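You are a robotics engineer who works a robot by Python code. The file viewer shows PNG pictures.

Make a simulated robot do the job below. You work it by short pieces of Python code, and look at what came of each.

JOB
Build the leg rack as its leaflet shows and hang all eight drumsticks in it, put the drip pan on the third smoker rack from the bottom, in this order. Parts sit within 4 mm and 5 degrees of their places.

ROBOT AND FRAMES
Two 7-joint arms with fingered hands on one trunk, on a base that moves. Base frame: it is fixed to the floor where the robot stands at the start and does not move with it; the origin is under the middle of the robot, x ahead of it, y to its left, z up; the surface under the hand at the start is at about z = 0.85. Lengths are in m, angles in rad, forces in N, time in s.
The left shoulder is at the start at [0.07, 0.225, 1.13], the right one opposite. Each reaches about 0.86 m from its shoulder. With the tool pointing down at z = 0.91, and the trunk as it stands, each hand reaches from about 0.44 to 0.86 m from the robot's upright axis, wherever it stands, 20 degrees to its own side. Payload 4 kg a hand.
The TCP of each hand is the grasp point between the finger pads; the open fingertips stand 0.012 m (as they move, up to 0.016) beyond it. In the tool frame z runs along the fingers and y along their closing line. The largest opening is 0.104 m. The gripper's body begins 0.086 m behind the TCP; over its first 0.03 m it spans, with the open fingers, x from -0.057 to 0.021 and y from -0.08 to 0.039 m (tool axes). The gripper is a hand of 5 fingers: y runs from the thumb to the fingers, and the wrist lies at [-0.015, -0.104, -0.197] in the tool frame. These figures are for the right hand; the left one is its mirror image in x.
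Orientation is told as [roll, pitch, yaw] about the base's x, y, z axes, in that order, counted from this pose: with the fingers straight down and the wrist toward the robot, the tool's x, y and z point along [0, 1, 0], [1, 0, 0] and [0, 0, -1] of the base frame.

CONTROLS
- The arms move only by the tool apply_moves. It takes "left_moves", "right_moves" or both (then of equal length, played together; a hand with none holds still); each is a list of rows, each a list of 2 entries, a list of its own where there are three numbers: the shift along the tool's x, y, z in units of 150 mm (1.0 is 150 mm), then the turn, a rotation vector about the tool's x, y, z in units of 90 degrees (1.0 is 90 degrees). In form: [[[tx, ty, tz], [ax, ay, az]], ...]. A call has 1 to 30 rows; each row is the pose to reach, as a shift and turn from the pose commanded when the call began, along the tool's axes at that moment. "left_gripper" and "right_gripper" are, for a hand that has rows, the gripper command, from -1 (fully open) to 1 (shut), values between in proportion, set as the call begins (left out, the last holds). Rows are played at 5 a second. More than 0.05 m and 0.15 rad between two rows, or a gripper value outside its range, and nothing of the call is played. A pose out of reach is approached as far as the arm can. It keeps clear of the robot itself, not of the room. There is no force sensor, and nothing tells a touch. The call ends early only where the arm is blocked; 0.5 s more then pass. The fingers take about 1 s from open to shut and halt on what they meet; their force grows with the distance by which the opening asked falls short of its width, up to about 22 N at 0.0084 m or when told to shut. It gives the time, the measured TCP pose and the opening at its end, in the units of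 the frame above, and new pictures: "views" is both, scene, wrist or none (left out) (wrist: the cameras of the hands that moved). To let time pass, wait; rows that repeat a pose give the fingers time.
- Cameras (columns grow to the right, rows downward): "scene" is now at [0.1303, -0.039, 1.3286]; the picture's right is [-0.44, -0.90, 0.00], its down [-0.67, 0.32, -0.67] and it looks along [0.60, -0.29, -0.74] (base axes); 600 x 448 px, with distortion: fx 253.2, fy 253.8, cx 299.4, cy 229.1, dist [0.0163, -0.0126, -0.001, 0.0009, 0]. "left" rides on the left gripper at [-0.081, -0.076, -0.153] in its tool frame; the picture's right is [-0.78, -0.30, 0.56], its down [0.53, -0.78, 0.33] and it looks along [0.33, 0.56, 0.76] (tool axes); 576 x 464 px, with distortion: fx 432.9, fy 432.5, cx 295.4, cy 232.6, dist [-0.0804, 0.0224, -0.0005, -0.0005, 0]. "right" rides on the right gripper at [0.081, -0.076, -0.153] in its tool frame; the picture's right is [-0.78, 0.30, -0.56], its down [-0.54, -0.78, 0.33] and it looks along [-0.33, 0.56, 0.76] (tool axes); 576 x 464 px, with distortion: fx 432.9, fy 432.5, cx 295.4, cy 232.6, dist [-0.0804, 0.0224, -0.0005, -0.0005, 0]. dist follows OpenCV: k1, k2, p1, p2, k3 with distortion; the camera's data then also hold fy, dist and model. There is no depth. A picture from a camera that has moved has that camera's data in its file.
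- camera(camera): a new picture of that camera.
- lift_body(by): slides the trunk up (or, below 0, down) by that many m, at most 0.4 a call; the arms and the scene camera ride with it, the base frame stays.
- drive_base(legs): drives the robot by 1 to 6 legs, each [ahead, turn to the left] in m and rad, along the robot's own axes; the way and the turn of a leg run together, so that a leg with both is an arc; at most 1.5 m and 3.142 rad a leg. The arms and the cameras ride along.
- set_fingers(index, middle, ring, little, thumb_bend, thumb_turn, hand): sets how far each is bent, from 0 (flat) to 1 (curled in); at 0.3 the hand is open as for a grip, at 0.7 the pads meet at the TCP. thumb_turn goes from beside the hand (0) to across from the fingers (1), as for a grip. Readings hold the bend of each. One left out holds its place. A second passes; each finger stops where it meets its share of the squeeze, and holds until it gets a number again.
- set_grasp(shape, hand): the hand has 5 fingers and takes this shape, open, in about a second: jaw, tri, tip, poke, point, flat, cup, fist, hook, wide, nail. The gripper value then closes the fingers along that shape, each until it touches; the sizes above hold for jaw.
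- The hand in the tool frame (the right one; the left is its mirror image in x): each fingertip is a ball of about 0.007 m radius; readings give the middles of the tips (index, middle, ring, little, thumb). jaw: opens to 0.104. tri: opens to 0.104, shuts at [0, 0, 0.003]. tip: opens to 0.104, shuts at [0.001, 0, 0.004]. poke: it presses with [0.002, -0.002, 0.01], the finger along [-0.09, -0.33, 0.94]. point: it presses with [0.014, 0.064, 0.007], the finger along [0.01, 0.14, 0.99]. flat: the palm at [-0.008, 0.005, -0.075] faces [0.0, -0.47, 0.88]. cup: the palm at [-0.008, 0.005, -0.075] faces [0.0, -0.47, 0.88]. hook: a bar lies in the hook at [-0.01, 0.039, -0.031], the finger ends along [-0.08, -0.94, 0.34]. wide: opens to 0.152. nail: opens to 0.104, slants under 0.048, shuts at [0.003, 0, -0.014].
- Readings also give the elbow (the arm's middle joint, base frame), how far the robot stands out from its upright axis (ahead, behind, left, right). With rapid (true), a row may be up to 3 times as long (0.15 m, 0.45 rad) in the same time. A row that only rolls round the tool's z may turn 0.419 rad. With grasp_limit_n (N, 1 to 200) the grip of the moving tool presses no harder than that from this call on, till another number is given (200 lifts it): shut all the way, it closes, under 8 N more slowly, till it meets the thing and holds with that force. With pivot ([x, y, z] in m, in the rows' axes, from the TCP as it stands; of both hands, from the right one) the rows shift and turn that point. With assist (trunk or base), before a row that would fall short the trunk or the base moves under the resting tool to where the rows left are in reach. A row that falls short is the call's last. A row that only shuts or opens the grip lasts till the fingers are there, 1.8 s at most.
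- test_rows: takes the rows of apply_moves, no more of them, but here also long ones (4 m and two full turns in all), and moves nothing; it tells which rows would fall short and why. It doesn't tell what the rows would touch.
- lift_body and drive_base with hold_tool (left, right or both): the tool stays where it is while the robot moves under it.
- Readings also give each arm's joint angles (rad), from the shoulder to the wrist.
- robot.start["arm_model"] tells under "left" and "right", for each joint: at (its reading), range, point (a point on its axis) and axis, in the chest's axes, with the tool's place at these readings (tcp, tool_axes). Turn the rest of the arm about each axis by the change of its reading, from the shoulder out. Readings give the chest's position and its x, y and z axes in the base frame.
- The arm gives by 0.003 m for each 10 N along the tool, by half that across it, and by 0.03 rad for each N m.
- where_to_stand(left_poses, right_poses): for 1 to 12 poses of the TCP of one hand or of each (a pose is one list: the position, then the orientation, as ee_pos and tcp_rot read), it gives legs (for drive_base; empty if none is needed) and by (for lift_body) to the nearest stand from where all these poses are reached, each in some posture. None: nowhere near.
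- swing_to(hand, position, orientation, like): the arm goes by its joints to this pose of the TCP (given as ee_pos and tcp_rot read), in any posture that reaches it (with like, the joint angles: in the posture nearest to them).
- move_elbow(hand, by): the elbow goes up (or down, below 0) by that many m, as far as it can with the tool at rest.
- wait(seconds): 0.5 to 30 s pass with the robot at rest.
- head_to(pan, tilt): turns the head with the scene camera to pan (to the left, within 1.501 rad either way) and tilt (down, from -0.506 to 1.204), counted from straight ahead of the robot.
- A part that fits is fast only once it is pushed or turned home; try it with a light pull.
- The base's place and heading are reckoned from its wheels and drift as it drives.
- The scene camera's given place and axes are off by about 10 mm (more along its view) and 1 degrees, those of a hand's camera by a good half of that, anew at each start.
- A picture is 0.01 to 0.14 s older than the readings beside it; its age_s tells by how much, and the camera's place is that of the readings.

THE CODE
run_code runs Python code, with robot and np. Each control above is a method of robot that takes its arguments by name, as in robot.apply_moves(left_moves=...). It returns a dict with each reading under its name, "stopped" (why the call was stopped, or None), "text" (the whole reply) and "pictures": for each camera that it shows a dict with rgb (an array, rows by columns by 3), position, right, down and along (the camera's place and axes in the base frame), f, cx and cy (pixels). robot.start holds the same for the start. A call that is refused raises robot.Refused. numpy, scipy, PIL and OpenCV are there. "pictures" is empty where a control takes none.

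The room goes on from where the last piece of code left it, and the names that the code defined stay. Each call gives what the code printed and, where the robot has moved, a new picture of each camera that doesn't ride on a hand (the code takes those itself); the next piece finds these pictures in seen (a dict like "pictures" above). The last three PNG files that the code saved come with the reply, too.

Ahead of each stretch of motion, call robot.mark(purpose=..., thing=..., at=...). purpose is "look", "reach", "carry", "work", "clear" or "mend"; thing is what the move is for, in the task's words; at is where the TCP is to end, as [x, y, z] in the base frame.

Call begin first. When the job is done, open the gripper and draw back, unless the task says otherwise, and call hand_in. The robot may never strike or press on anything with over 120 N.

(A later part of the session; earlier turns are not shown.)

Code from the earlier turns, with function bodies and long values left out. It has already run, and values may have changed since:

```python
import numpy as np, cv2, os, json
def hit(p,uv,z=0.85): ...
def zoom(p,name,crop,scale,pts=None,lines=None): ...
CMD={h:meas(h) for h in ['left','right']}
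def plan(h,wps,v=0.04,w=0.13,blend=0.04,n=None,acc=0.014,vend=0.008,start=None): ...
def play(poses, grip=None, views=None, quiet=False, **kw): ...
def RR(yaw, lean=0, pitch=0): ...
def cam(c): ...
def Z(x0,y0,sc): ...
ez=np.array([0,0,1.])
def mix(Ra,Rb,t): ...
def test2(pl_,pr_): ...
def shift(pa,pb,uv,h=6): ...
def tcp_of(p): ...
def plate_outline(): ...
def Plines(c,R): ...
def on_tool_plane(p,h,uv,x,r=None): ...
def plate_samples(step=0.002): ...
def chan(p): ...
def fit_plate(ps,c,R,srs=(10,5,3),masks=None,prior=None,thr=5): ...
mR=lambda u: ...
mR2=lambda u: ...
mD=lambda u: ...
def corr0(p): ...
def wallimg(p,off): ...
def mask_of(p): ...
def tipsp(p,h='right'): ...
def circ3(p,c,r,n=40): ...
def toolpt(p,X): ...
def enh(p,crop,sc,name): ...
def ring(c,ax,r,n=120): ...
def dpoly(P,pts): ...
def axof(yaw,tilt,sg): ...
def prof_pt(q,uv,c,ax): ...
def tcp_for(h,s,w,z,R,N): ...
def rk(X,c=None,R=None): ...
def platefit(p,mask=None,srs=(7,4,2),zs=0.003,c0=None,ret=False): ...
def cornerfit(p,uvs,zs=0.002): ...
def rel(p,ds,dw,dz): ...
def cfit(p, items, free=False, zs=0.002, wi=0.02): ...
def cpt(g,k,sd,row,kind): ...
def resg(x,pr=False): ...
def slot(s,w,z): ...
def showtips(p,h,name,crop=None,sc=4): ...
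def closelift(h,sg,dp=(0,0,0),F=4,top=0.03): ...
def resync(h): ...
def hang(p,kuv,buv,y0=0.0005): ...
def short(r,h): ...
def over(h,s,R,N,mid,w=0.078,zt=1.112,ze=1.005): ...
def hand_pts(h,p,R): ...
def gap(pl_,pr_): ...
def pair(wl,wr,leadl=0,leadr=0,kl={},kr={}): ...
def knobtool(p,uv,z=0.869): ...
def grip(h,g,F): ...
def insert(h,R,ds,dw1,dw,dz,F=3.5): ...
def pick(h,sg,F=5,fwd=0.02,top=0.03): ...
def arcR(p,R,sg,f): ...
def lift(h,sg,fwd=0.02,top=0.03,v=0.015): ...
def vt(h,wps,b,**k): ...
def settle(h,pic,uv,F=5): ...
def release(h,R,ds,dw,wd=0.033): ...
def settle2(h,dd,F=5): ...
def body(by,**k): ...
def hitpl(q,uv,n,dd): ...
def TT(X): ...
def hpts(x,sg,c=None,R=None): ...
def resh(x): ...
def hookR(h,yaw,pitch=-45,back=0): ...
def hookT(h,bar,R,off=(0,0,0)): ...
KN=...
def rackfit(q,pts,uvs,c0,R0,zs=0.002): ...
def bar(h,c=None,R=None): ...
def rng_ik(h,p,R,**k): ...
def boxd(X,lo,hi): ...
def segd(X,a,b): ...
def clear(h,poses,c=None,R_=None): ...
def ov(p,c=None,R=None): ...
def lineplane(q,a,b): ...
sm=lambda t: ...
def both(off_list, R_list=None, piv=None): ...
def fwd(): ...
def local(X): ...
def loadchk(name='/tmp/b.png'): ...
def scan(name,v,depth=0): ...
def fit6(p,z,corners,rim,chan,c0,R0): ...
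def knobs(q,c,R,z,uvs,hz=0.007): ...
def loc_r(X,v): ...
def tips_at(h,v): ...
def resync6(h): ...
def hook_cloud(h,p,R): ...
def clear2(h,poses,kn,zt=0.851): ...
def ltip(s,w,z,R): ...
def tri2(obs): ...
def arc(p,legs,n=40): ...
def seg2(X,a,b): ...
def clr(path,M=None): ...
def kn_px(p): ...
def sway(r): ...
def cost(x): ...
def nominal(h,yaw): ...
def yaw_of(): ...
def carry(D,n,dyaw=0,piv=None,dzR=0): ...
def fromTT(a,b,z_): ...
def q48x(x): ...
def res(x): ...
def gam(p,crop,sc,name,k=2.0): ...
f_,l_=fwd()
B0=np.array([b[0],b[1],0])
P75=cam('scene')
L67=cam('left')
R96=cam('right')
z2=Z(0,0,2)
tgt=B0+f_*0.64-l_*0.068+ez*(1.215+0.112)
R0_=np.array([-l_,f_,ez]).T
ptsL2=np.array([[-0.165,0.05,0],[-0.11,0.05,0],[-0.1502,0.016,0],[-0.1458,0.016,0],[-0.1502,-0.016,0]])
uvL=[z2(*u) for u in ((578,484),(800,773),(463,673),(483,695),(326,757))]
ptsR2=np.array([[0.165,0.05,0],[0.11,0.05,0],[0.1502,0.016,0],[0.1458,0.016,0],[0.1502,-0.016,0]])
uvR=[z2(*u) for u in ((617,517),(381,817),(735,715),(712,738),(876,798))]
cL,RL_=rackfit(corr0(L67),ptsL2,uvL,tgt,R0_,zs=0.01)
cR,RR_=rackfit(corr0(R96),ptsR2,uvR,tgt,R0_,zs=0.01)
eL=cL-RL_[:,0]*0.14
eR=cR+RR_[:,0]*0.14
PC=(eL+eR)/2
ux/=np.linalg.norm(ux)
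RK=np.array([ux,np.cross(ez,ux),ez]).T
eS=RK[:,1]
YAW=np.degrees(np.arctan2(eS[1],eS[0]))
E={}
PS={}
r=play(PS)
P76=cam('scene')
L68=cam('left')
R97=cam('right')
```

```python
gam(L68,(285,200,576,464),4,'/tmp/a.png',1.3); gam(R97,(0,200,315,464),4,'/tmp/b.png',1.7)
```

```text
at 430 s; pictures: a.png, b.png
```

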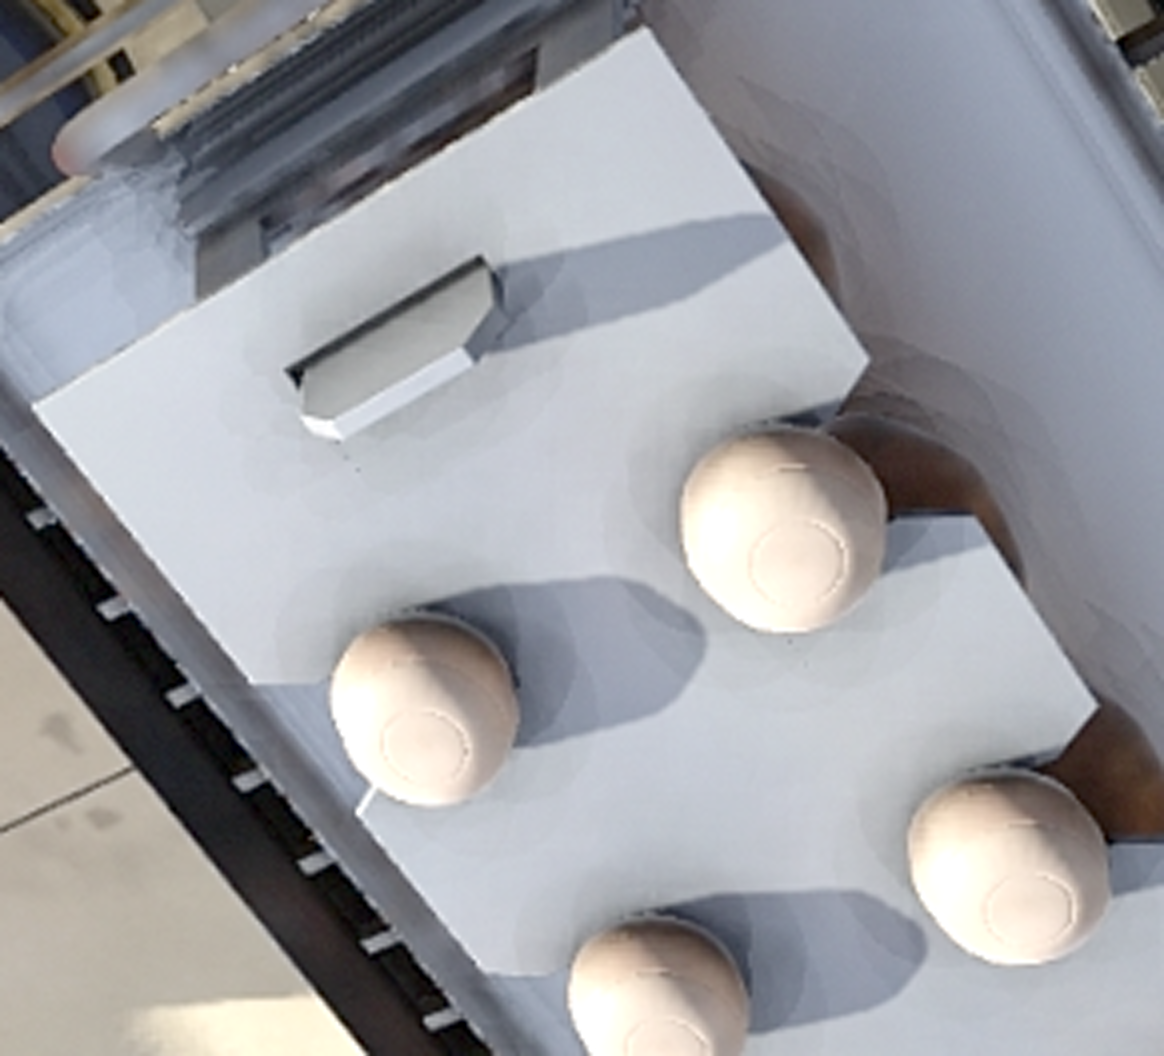

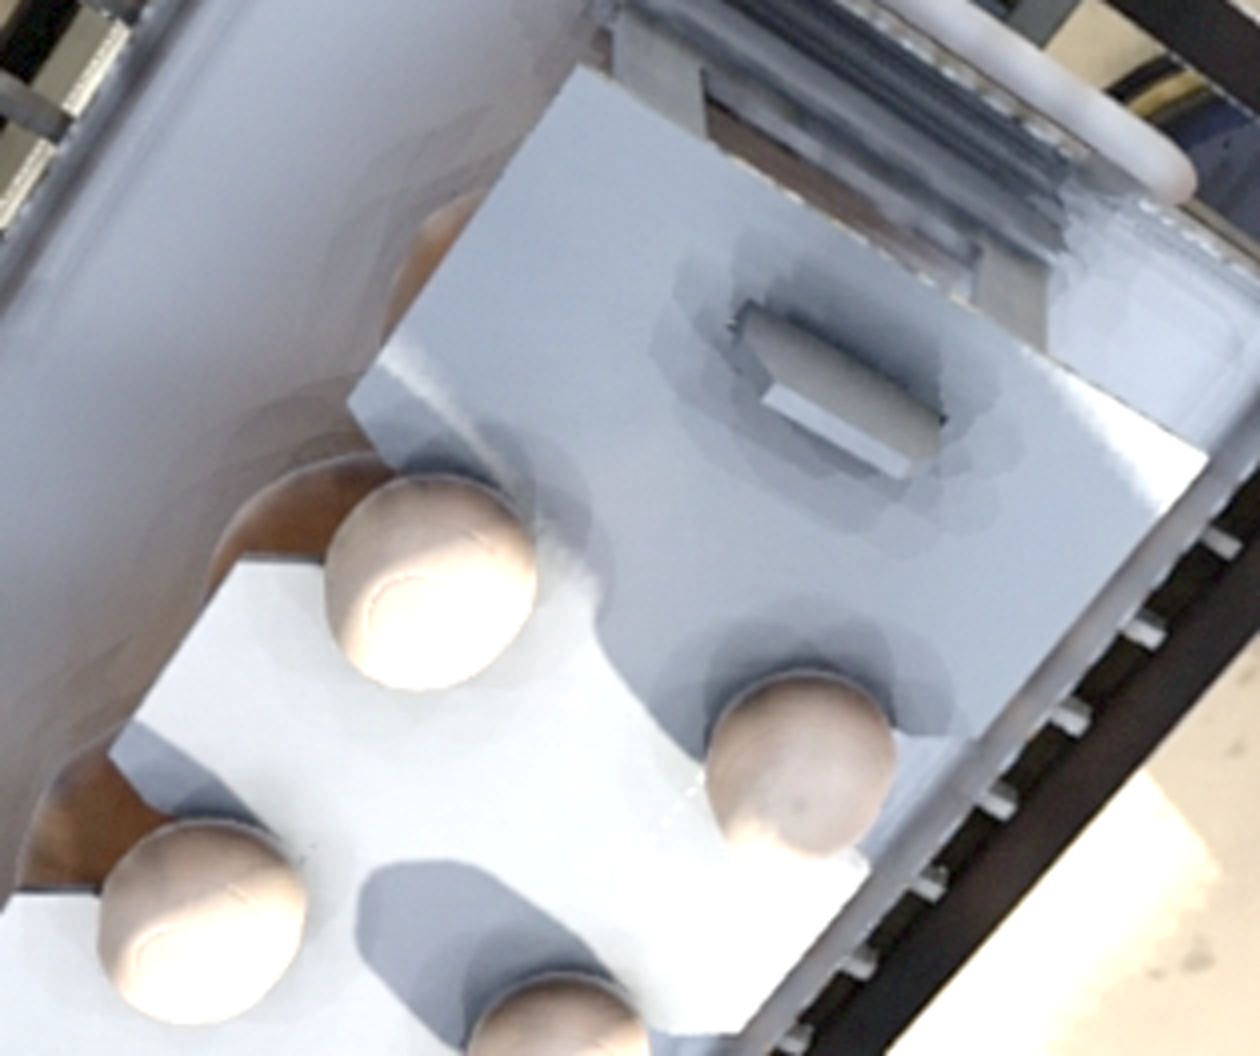

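```python
zl=Z(285,200,4); zr=Z(0,200,4)
pl3=np.array([[-0.165,0.05,0],[-0.165,-0.05,0],[-0.11,0.05,0],[-0.082,0.05,0],[-0.046,0.05,0],[-0.11,-0.05,0],[-0.082,-0.05,0],[-0.046,-0.05,0],[-0.1502,0.016,0],[-0.1502,-0.016,0]])
ul=[zl(*u) for u in ((648,28),(35,407),(868,360),(976,518),(1098,707),(253,684),(357,813),(484,973),(481,256),(284,370))]
pr3=pl3*[-1,1,1]
ur=[zr(*u) for u in ((579,67),(1207,458),(349,404),(238,562),(110,752),(976,738),(868,872),(738,1032),(749,300),(946,418))]
qL,qR=corr0(L68),corr0(R97)
cL,RL_=rackfit(qL,pl3,ul,PC,RK,zs=0.01); cR,RR_=rackfit(qR,pr3,ur,PC,RK,zs=0.01)
for hz in (0.007,0.009):
    knobs(qL,cL,RL_,zl,[(783,530),(1009,867),(425,708),(658,1004)],hz)
    knobs(qR,cR,RR_,zr,[(431,581),(203,922),(801,766),(562,1064)],hz)
print('top circles'); knobs(qL,cL,RL_,zl,[(799,563),(1030,908),(425,745)],0.02)
z2=Z(0,0,2)
print('pan rim L',[rk(hit(qL,z2(*u),cL[2]-0.0965),cL,RL_) for u in ((880,302),(940,264),(570,518),(1060,305),(1120,400),(570,625),(630,715))])
print('pan rim R',[rk(hit(qR,z2(*u),cR[2]-0.0965),cR,RR_) for u in ((260,282),(620,522),(130,312),(60,420),(630,628),(560,720))])
print(rk(cR,cL,RL_))
```

```text
shift [ 1.4 -1.   0.9] yaw 0.19 rms 0.34
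shift [ 1.6 -0.1  0.7] yaw 0.24 rms 0.32
[[-97.9 -33.  -97.9 -34.3]
 [ 28.8  28.1 -27.5 -27.1]]
[[ 97.3  33.2  97.5  34.6]
 [ 29.   27.4 -27.9 -27.8]]
[[-99.2 -34.9 -99.2 -36.2]
 [ 29.1  28.4 -26.7 -26.3]]
[[ 98.6  35.1  98.8  36.5]
 [ 29.3  27.7 -27.  -26.9]]
top circles
[[-101.   -37.7 -101.1]
 [  29.9   29.1  -25.6]]
pan rim L [array([-172.2,   64.1,  -96.5]), array([-171.6,   87.4,  -96.5]), array([-169. ,  -79.3,  -96.5]), array([-136.6,  112.5,  -96.5]), array([-95.6, 113. , -96.5]), array([-130.5, -109.7,  -96.5]), array([ -81.3, -114.4,  -96.5])]
pan rim R [array([173.2,  82.8, -96.5]), array([174.8, -75.4, -96.5]), array([139.7, 111.8, -96.5]), array([ 93.5, 112.1, -96.5]), array([ 140.3, -108.6,  -96.5]), array([  89.6, -110.7,  -96.5])]
[ 0.1 -0.9 -0.2]
at 430 s; pictures: none, as the robot has not moved
```

```python
f_,l_=fwd()
W={}
for h in ('left','right'):
    sg=1 if h=='right' else -1; p0,R=CMD[h]
    R1=RR(YAW-sg*45,0,-15)
    W[h]=[(p0-f_*0.10-l_*sg*0.02+ez*0.005,mix(R,R1,0.45)),(B0+f_*0.42-l_*sg*0.22+ez*1.33 if h=='left' else B0+f_*0.42-l_*0.27+ez*1.33,R1)]
n=max(len(plan(h,W[h])) for h in W); PS={h:plan(h,W[h],n=n) for h in W}
for h in W: print(h); print(clear2(h,[(p+E[h],R) for p,R in PS[h]],KN,zt=1.219).T)
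test2(PS['left'],PS['right']); print(gap(PS['left'],PS['right']))
```

```text
left
[[ 56  66  79  96 104 115 126 137 146 151]
 [ 88  97 109 123 128 133 139 146 152 157]
 [103 113 125 140 151 165 178 189 197 200]
 [132 136 142 146 139 130 121 115 109 106]]
right
[[ 58  67  79  94  89  85  87  91  96 100]
 [ 89  97 109 122 119 113 112 114 116 119]
 [104 114 126 139 135 133 133 136 139 142]
 [132 136 142 146 139 128 119 112 107 103]]
10 ['every row is in reach']
[0.369, 0.379, 0.391, 0.384, 0.366, 0.352, 0.341, 0.334, 0.33, 0.328]
at 430 s; pictures: scene
```

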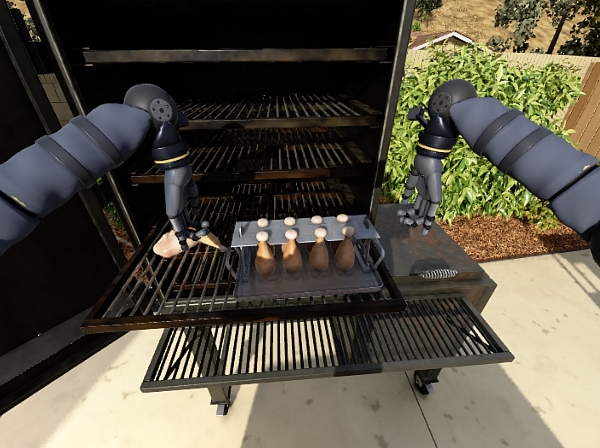

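```python
W['right'][1]=(B0+f_*0.42-l_*0.32+ez*1.335,W['right'][1][1]); W['left'][1]=(B0+f_*0.42+l_*0.22+ez*1.335,W['left'][1][1])
n=max(len(plan(h,W[h])) for h in W); PS={h:plan(h,W[h],n=n) for h in W}
test2(PS['left'],PS['right'])
robot.mark(purpose='clear',thing='drip pan',at=[float(x) for x in PS['right'][-1][0]])
r=play(PS,{'left':-1,'right':-1})
print(r['left_shape'],r['right_shape'],r['left_gripper_width'],r['right_gripper_width'])
P77=cam('scene')
gam(P77,(215,200,405,315),7,'/tmp/a.png',1.2); gam(P77,(40,20,460,400),2.5,'/tmp/b.png',1.4)
print([shift(P76,P77,np.array(u),h=6) for u in ((263,223),(290,221),(317,220),(342,218),(262,236),(291,235),(320,233),(348,231),(90,325),(165,245))])
```

```text
10 ['every row is in reach']
t 432.1 stopped None chest [-1.7111, 1.5136, 1.4481] base [-1.7082, 1.5161, -1.84]
  left [-1.6066  1.0567  1.3365] err mm [1.2 4.  1.5] deg [-0.2  0.  -0. ] w 0.0399 q [1.977, 0.972, -1.644, 2.236, 1.562, -1.808, 2.0] elbow [-1.3095, 1.1337, 1.5262]
  right [-2.1278  1.1998  1.3355] err mm [0.6 3.5 0.5] deg [-0.3 -0.   0.1] w 0.0402 q [1.861, 1.265, -1.517, 2.215, 1.452, -1.834, 1.67] elbow [-2.2735, 1.4788, 1.4837]
hook hook 0.0399 0.0402
[array([0.12, 1.09]), array([0.11, 1.1 ]), array([-0.01,  1.04]), array([-0.12,  0.96]), array([0.1 , 1.16]), array([0.02, 1.11]), array([-0.15,  1.04]), array([-0.12,  1.04]), None, None]
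at 432 s; pictures: scene, a.png, b.png
```

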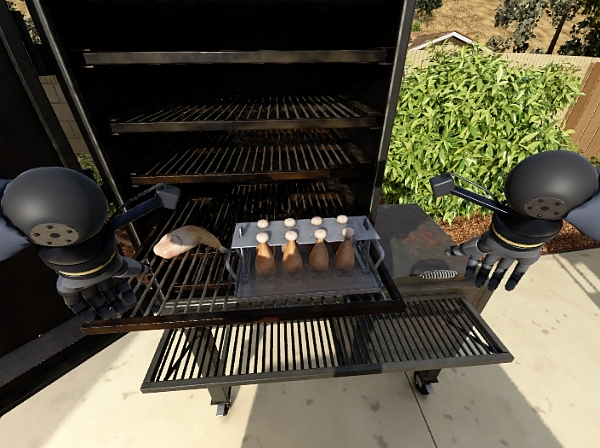

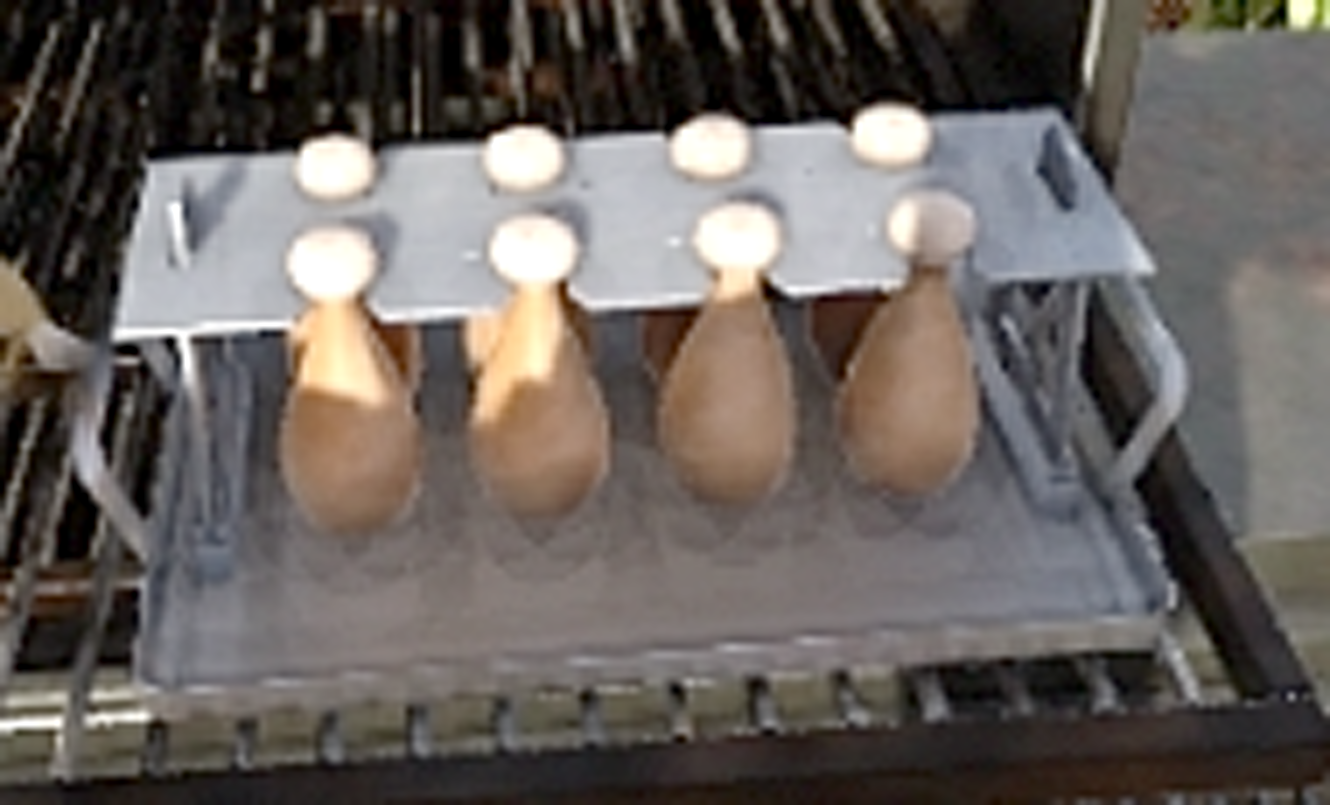

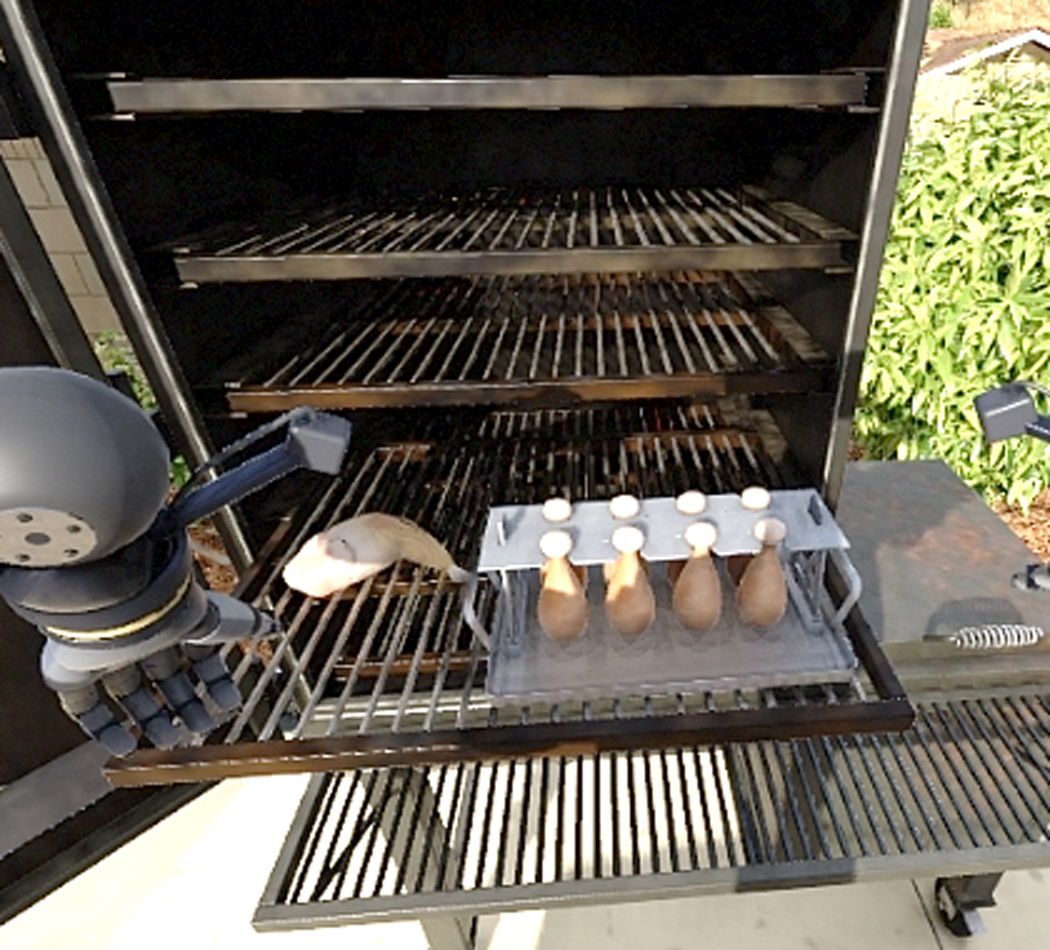

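Request:
hand_in()

```text
Handed in.
```

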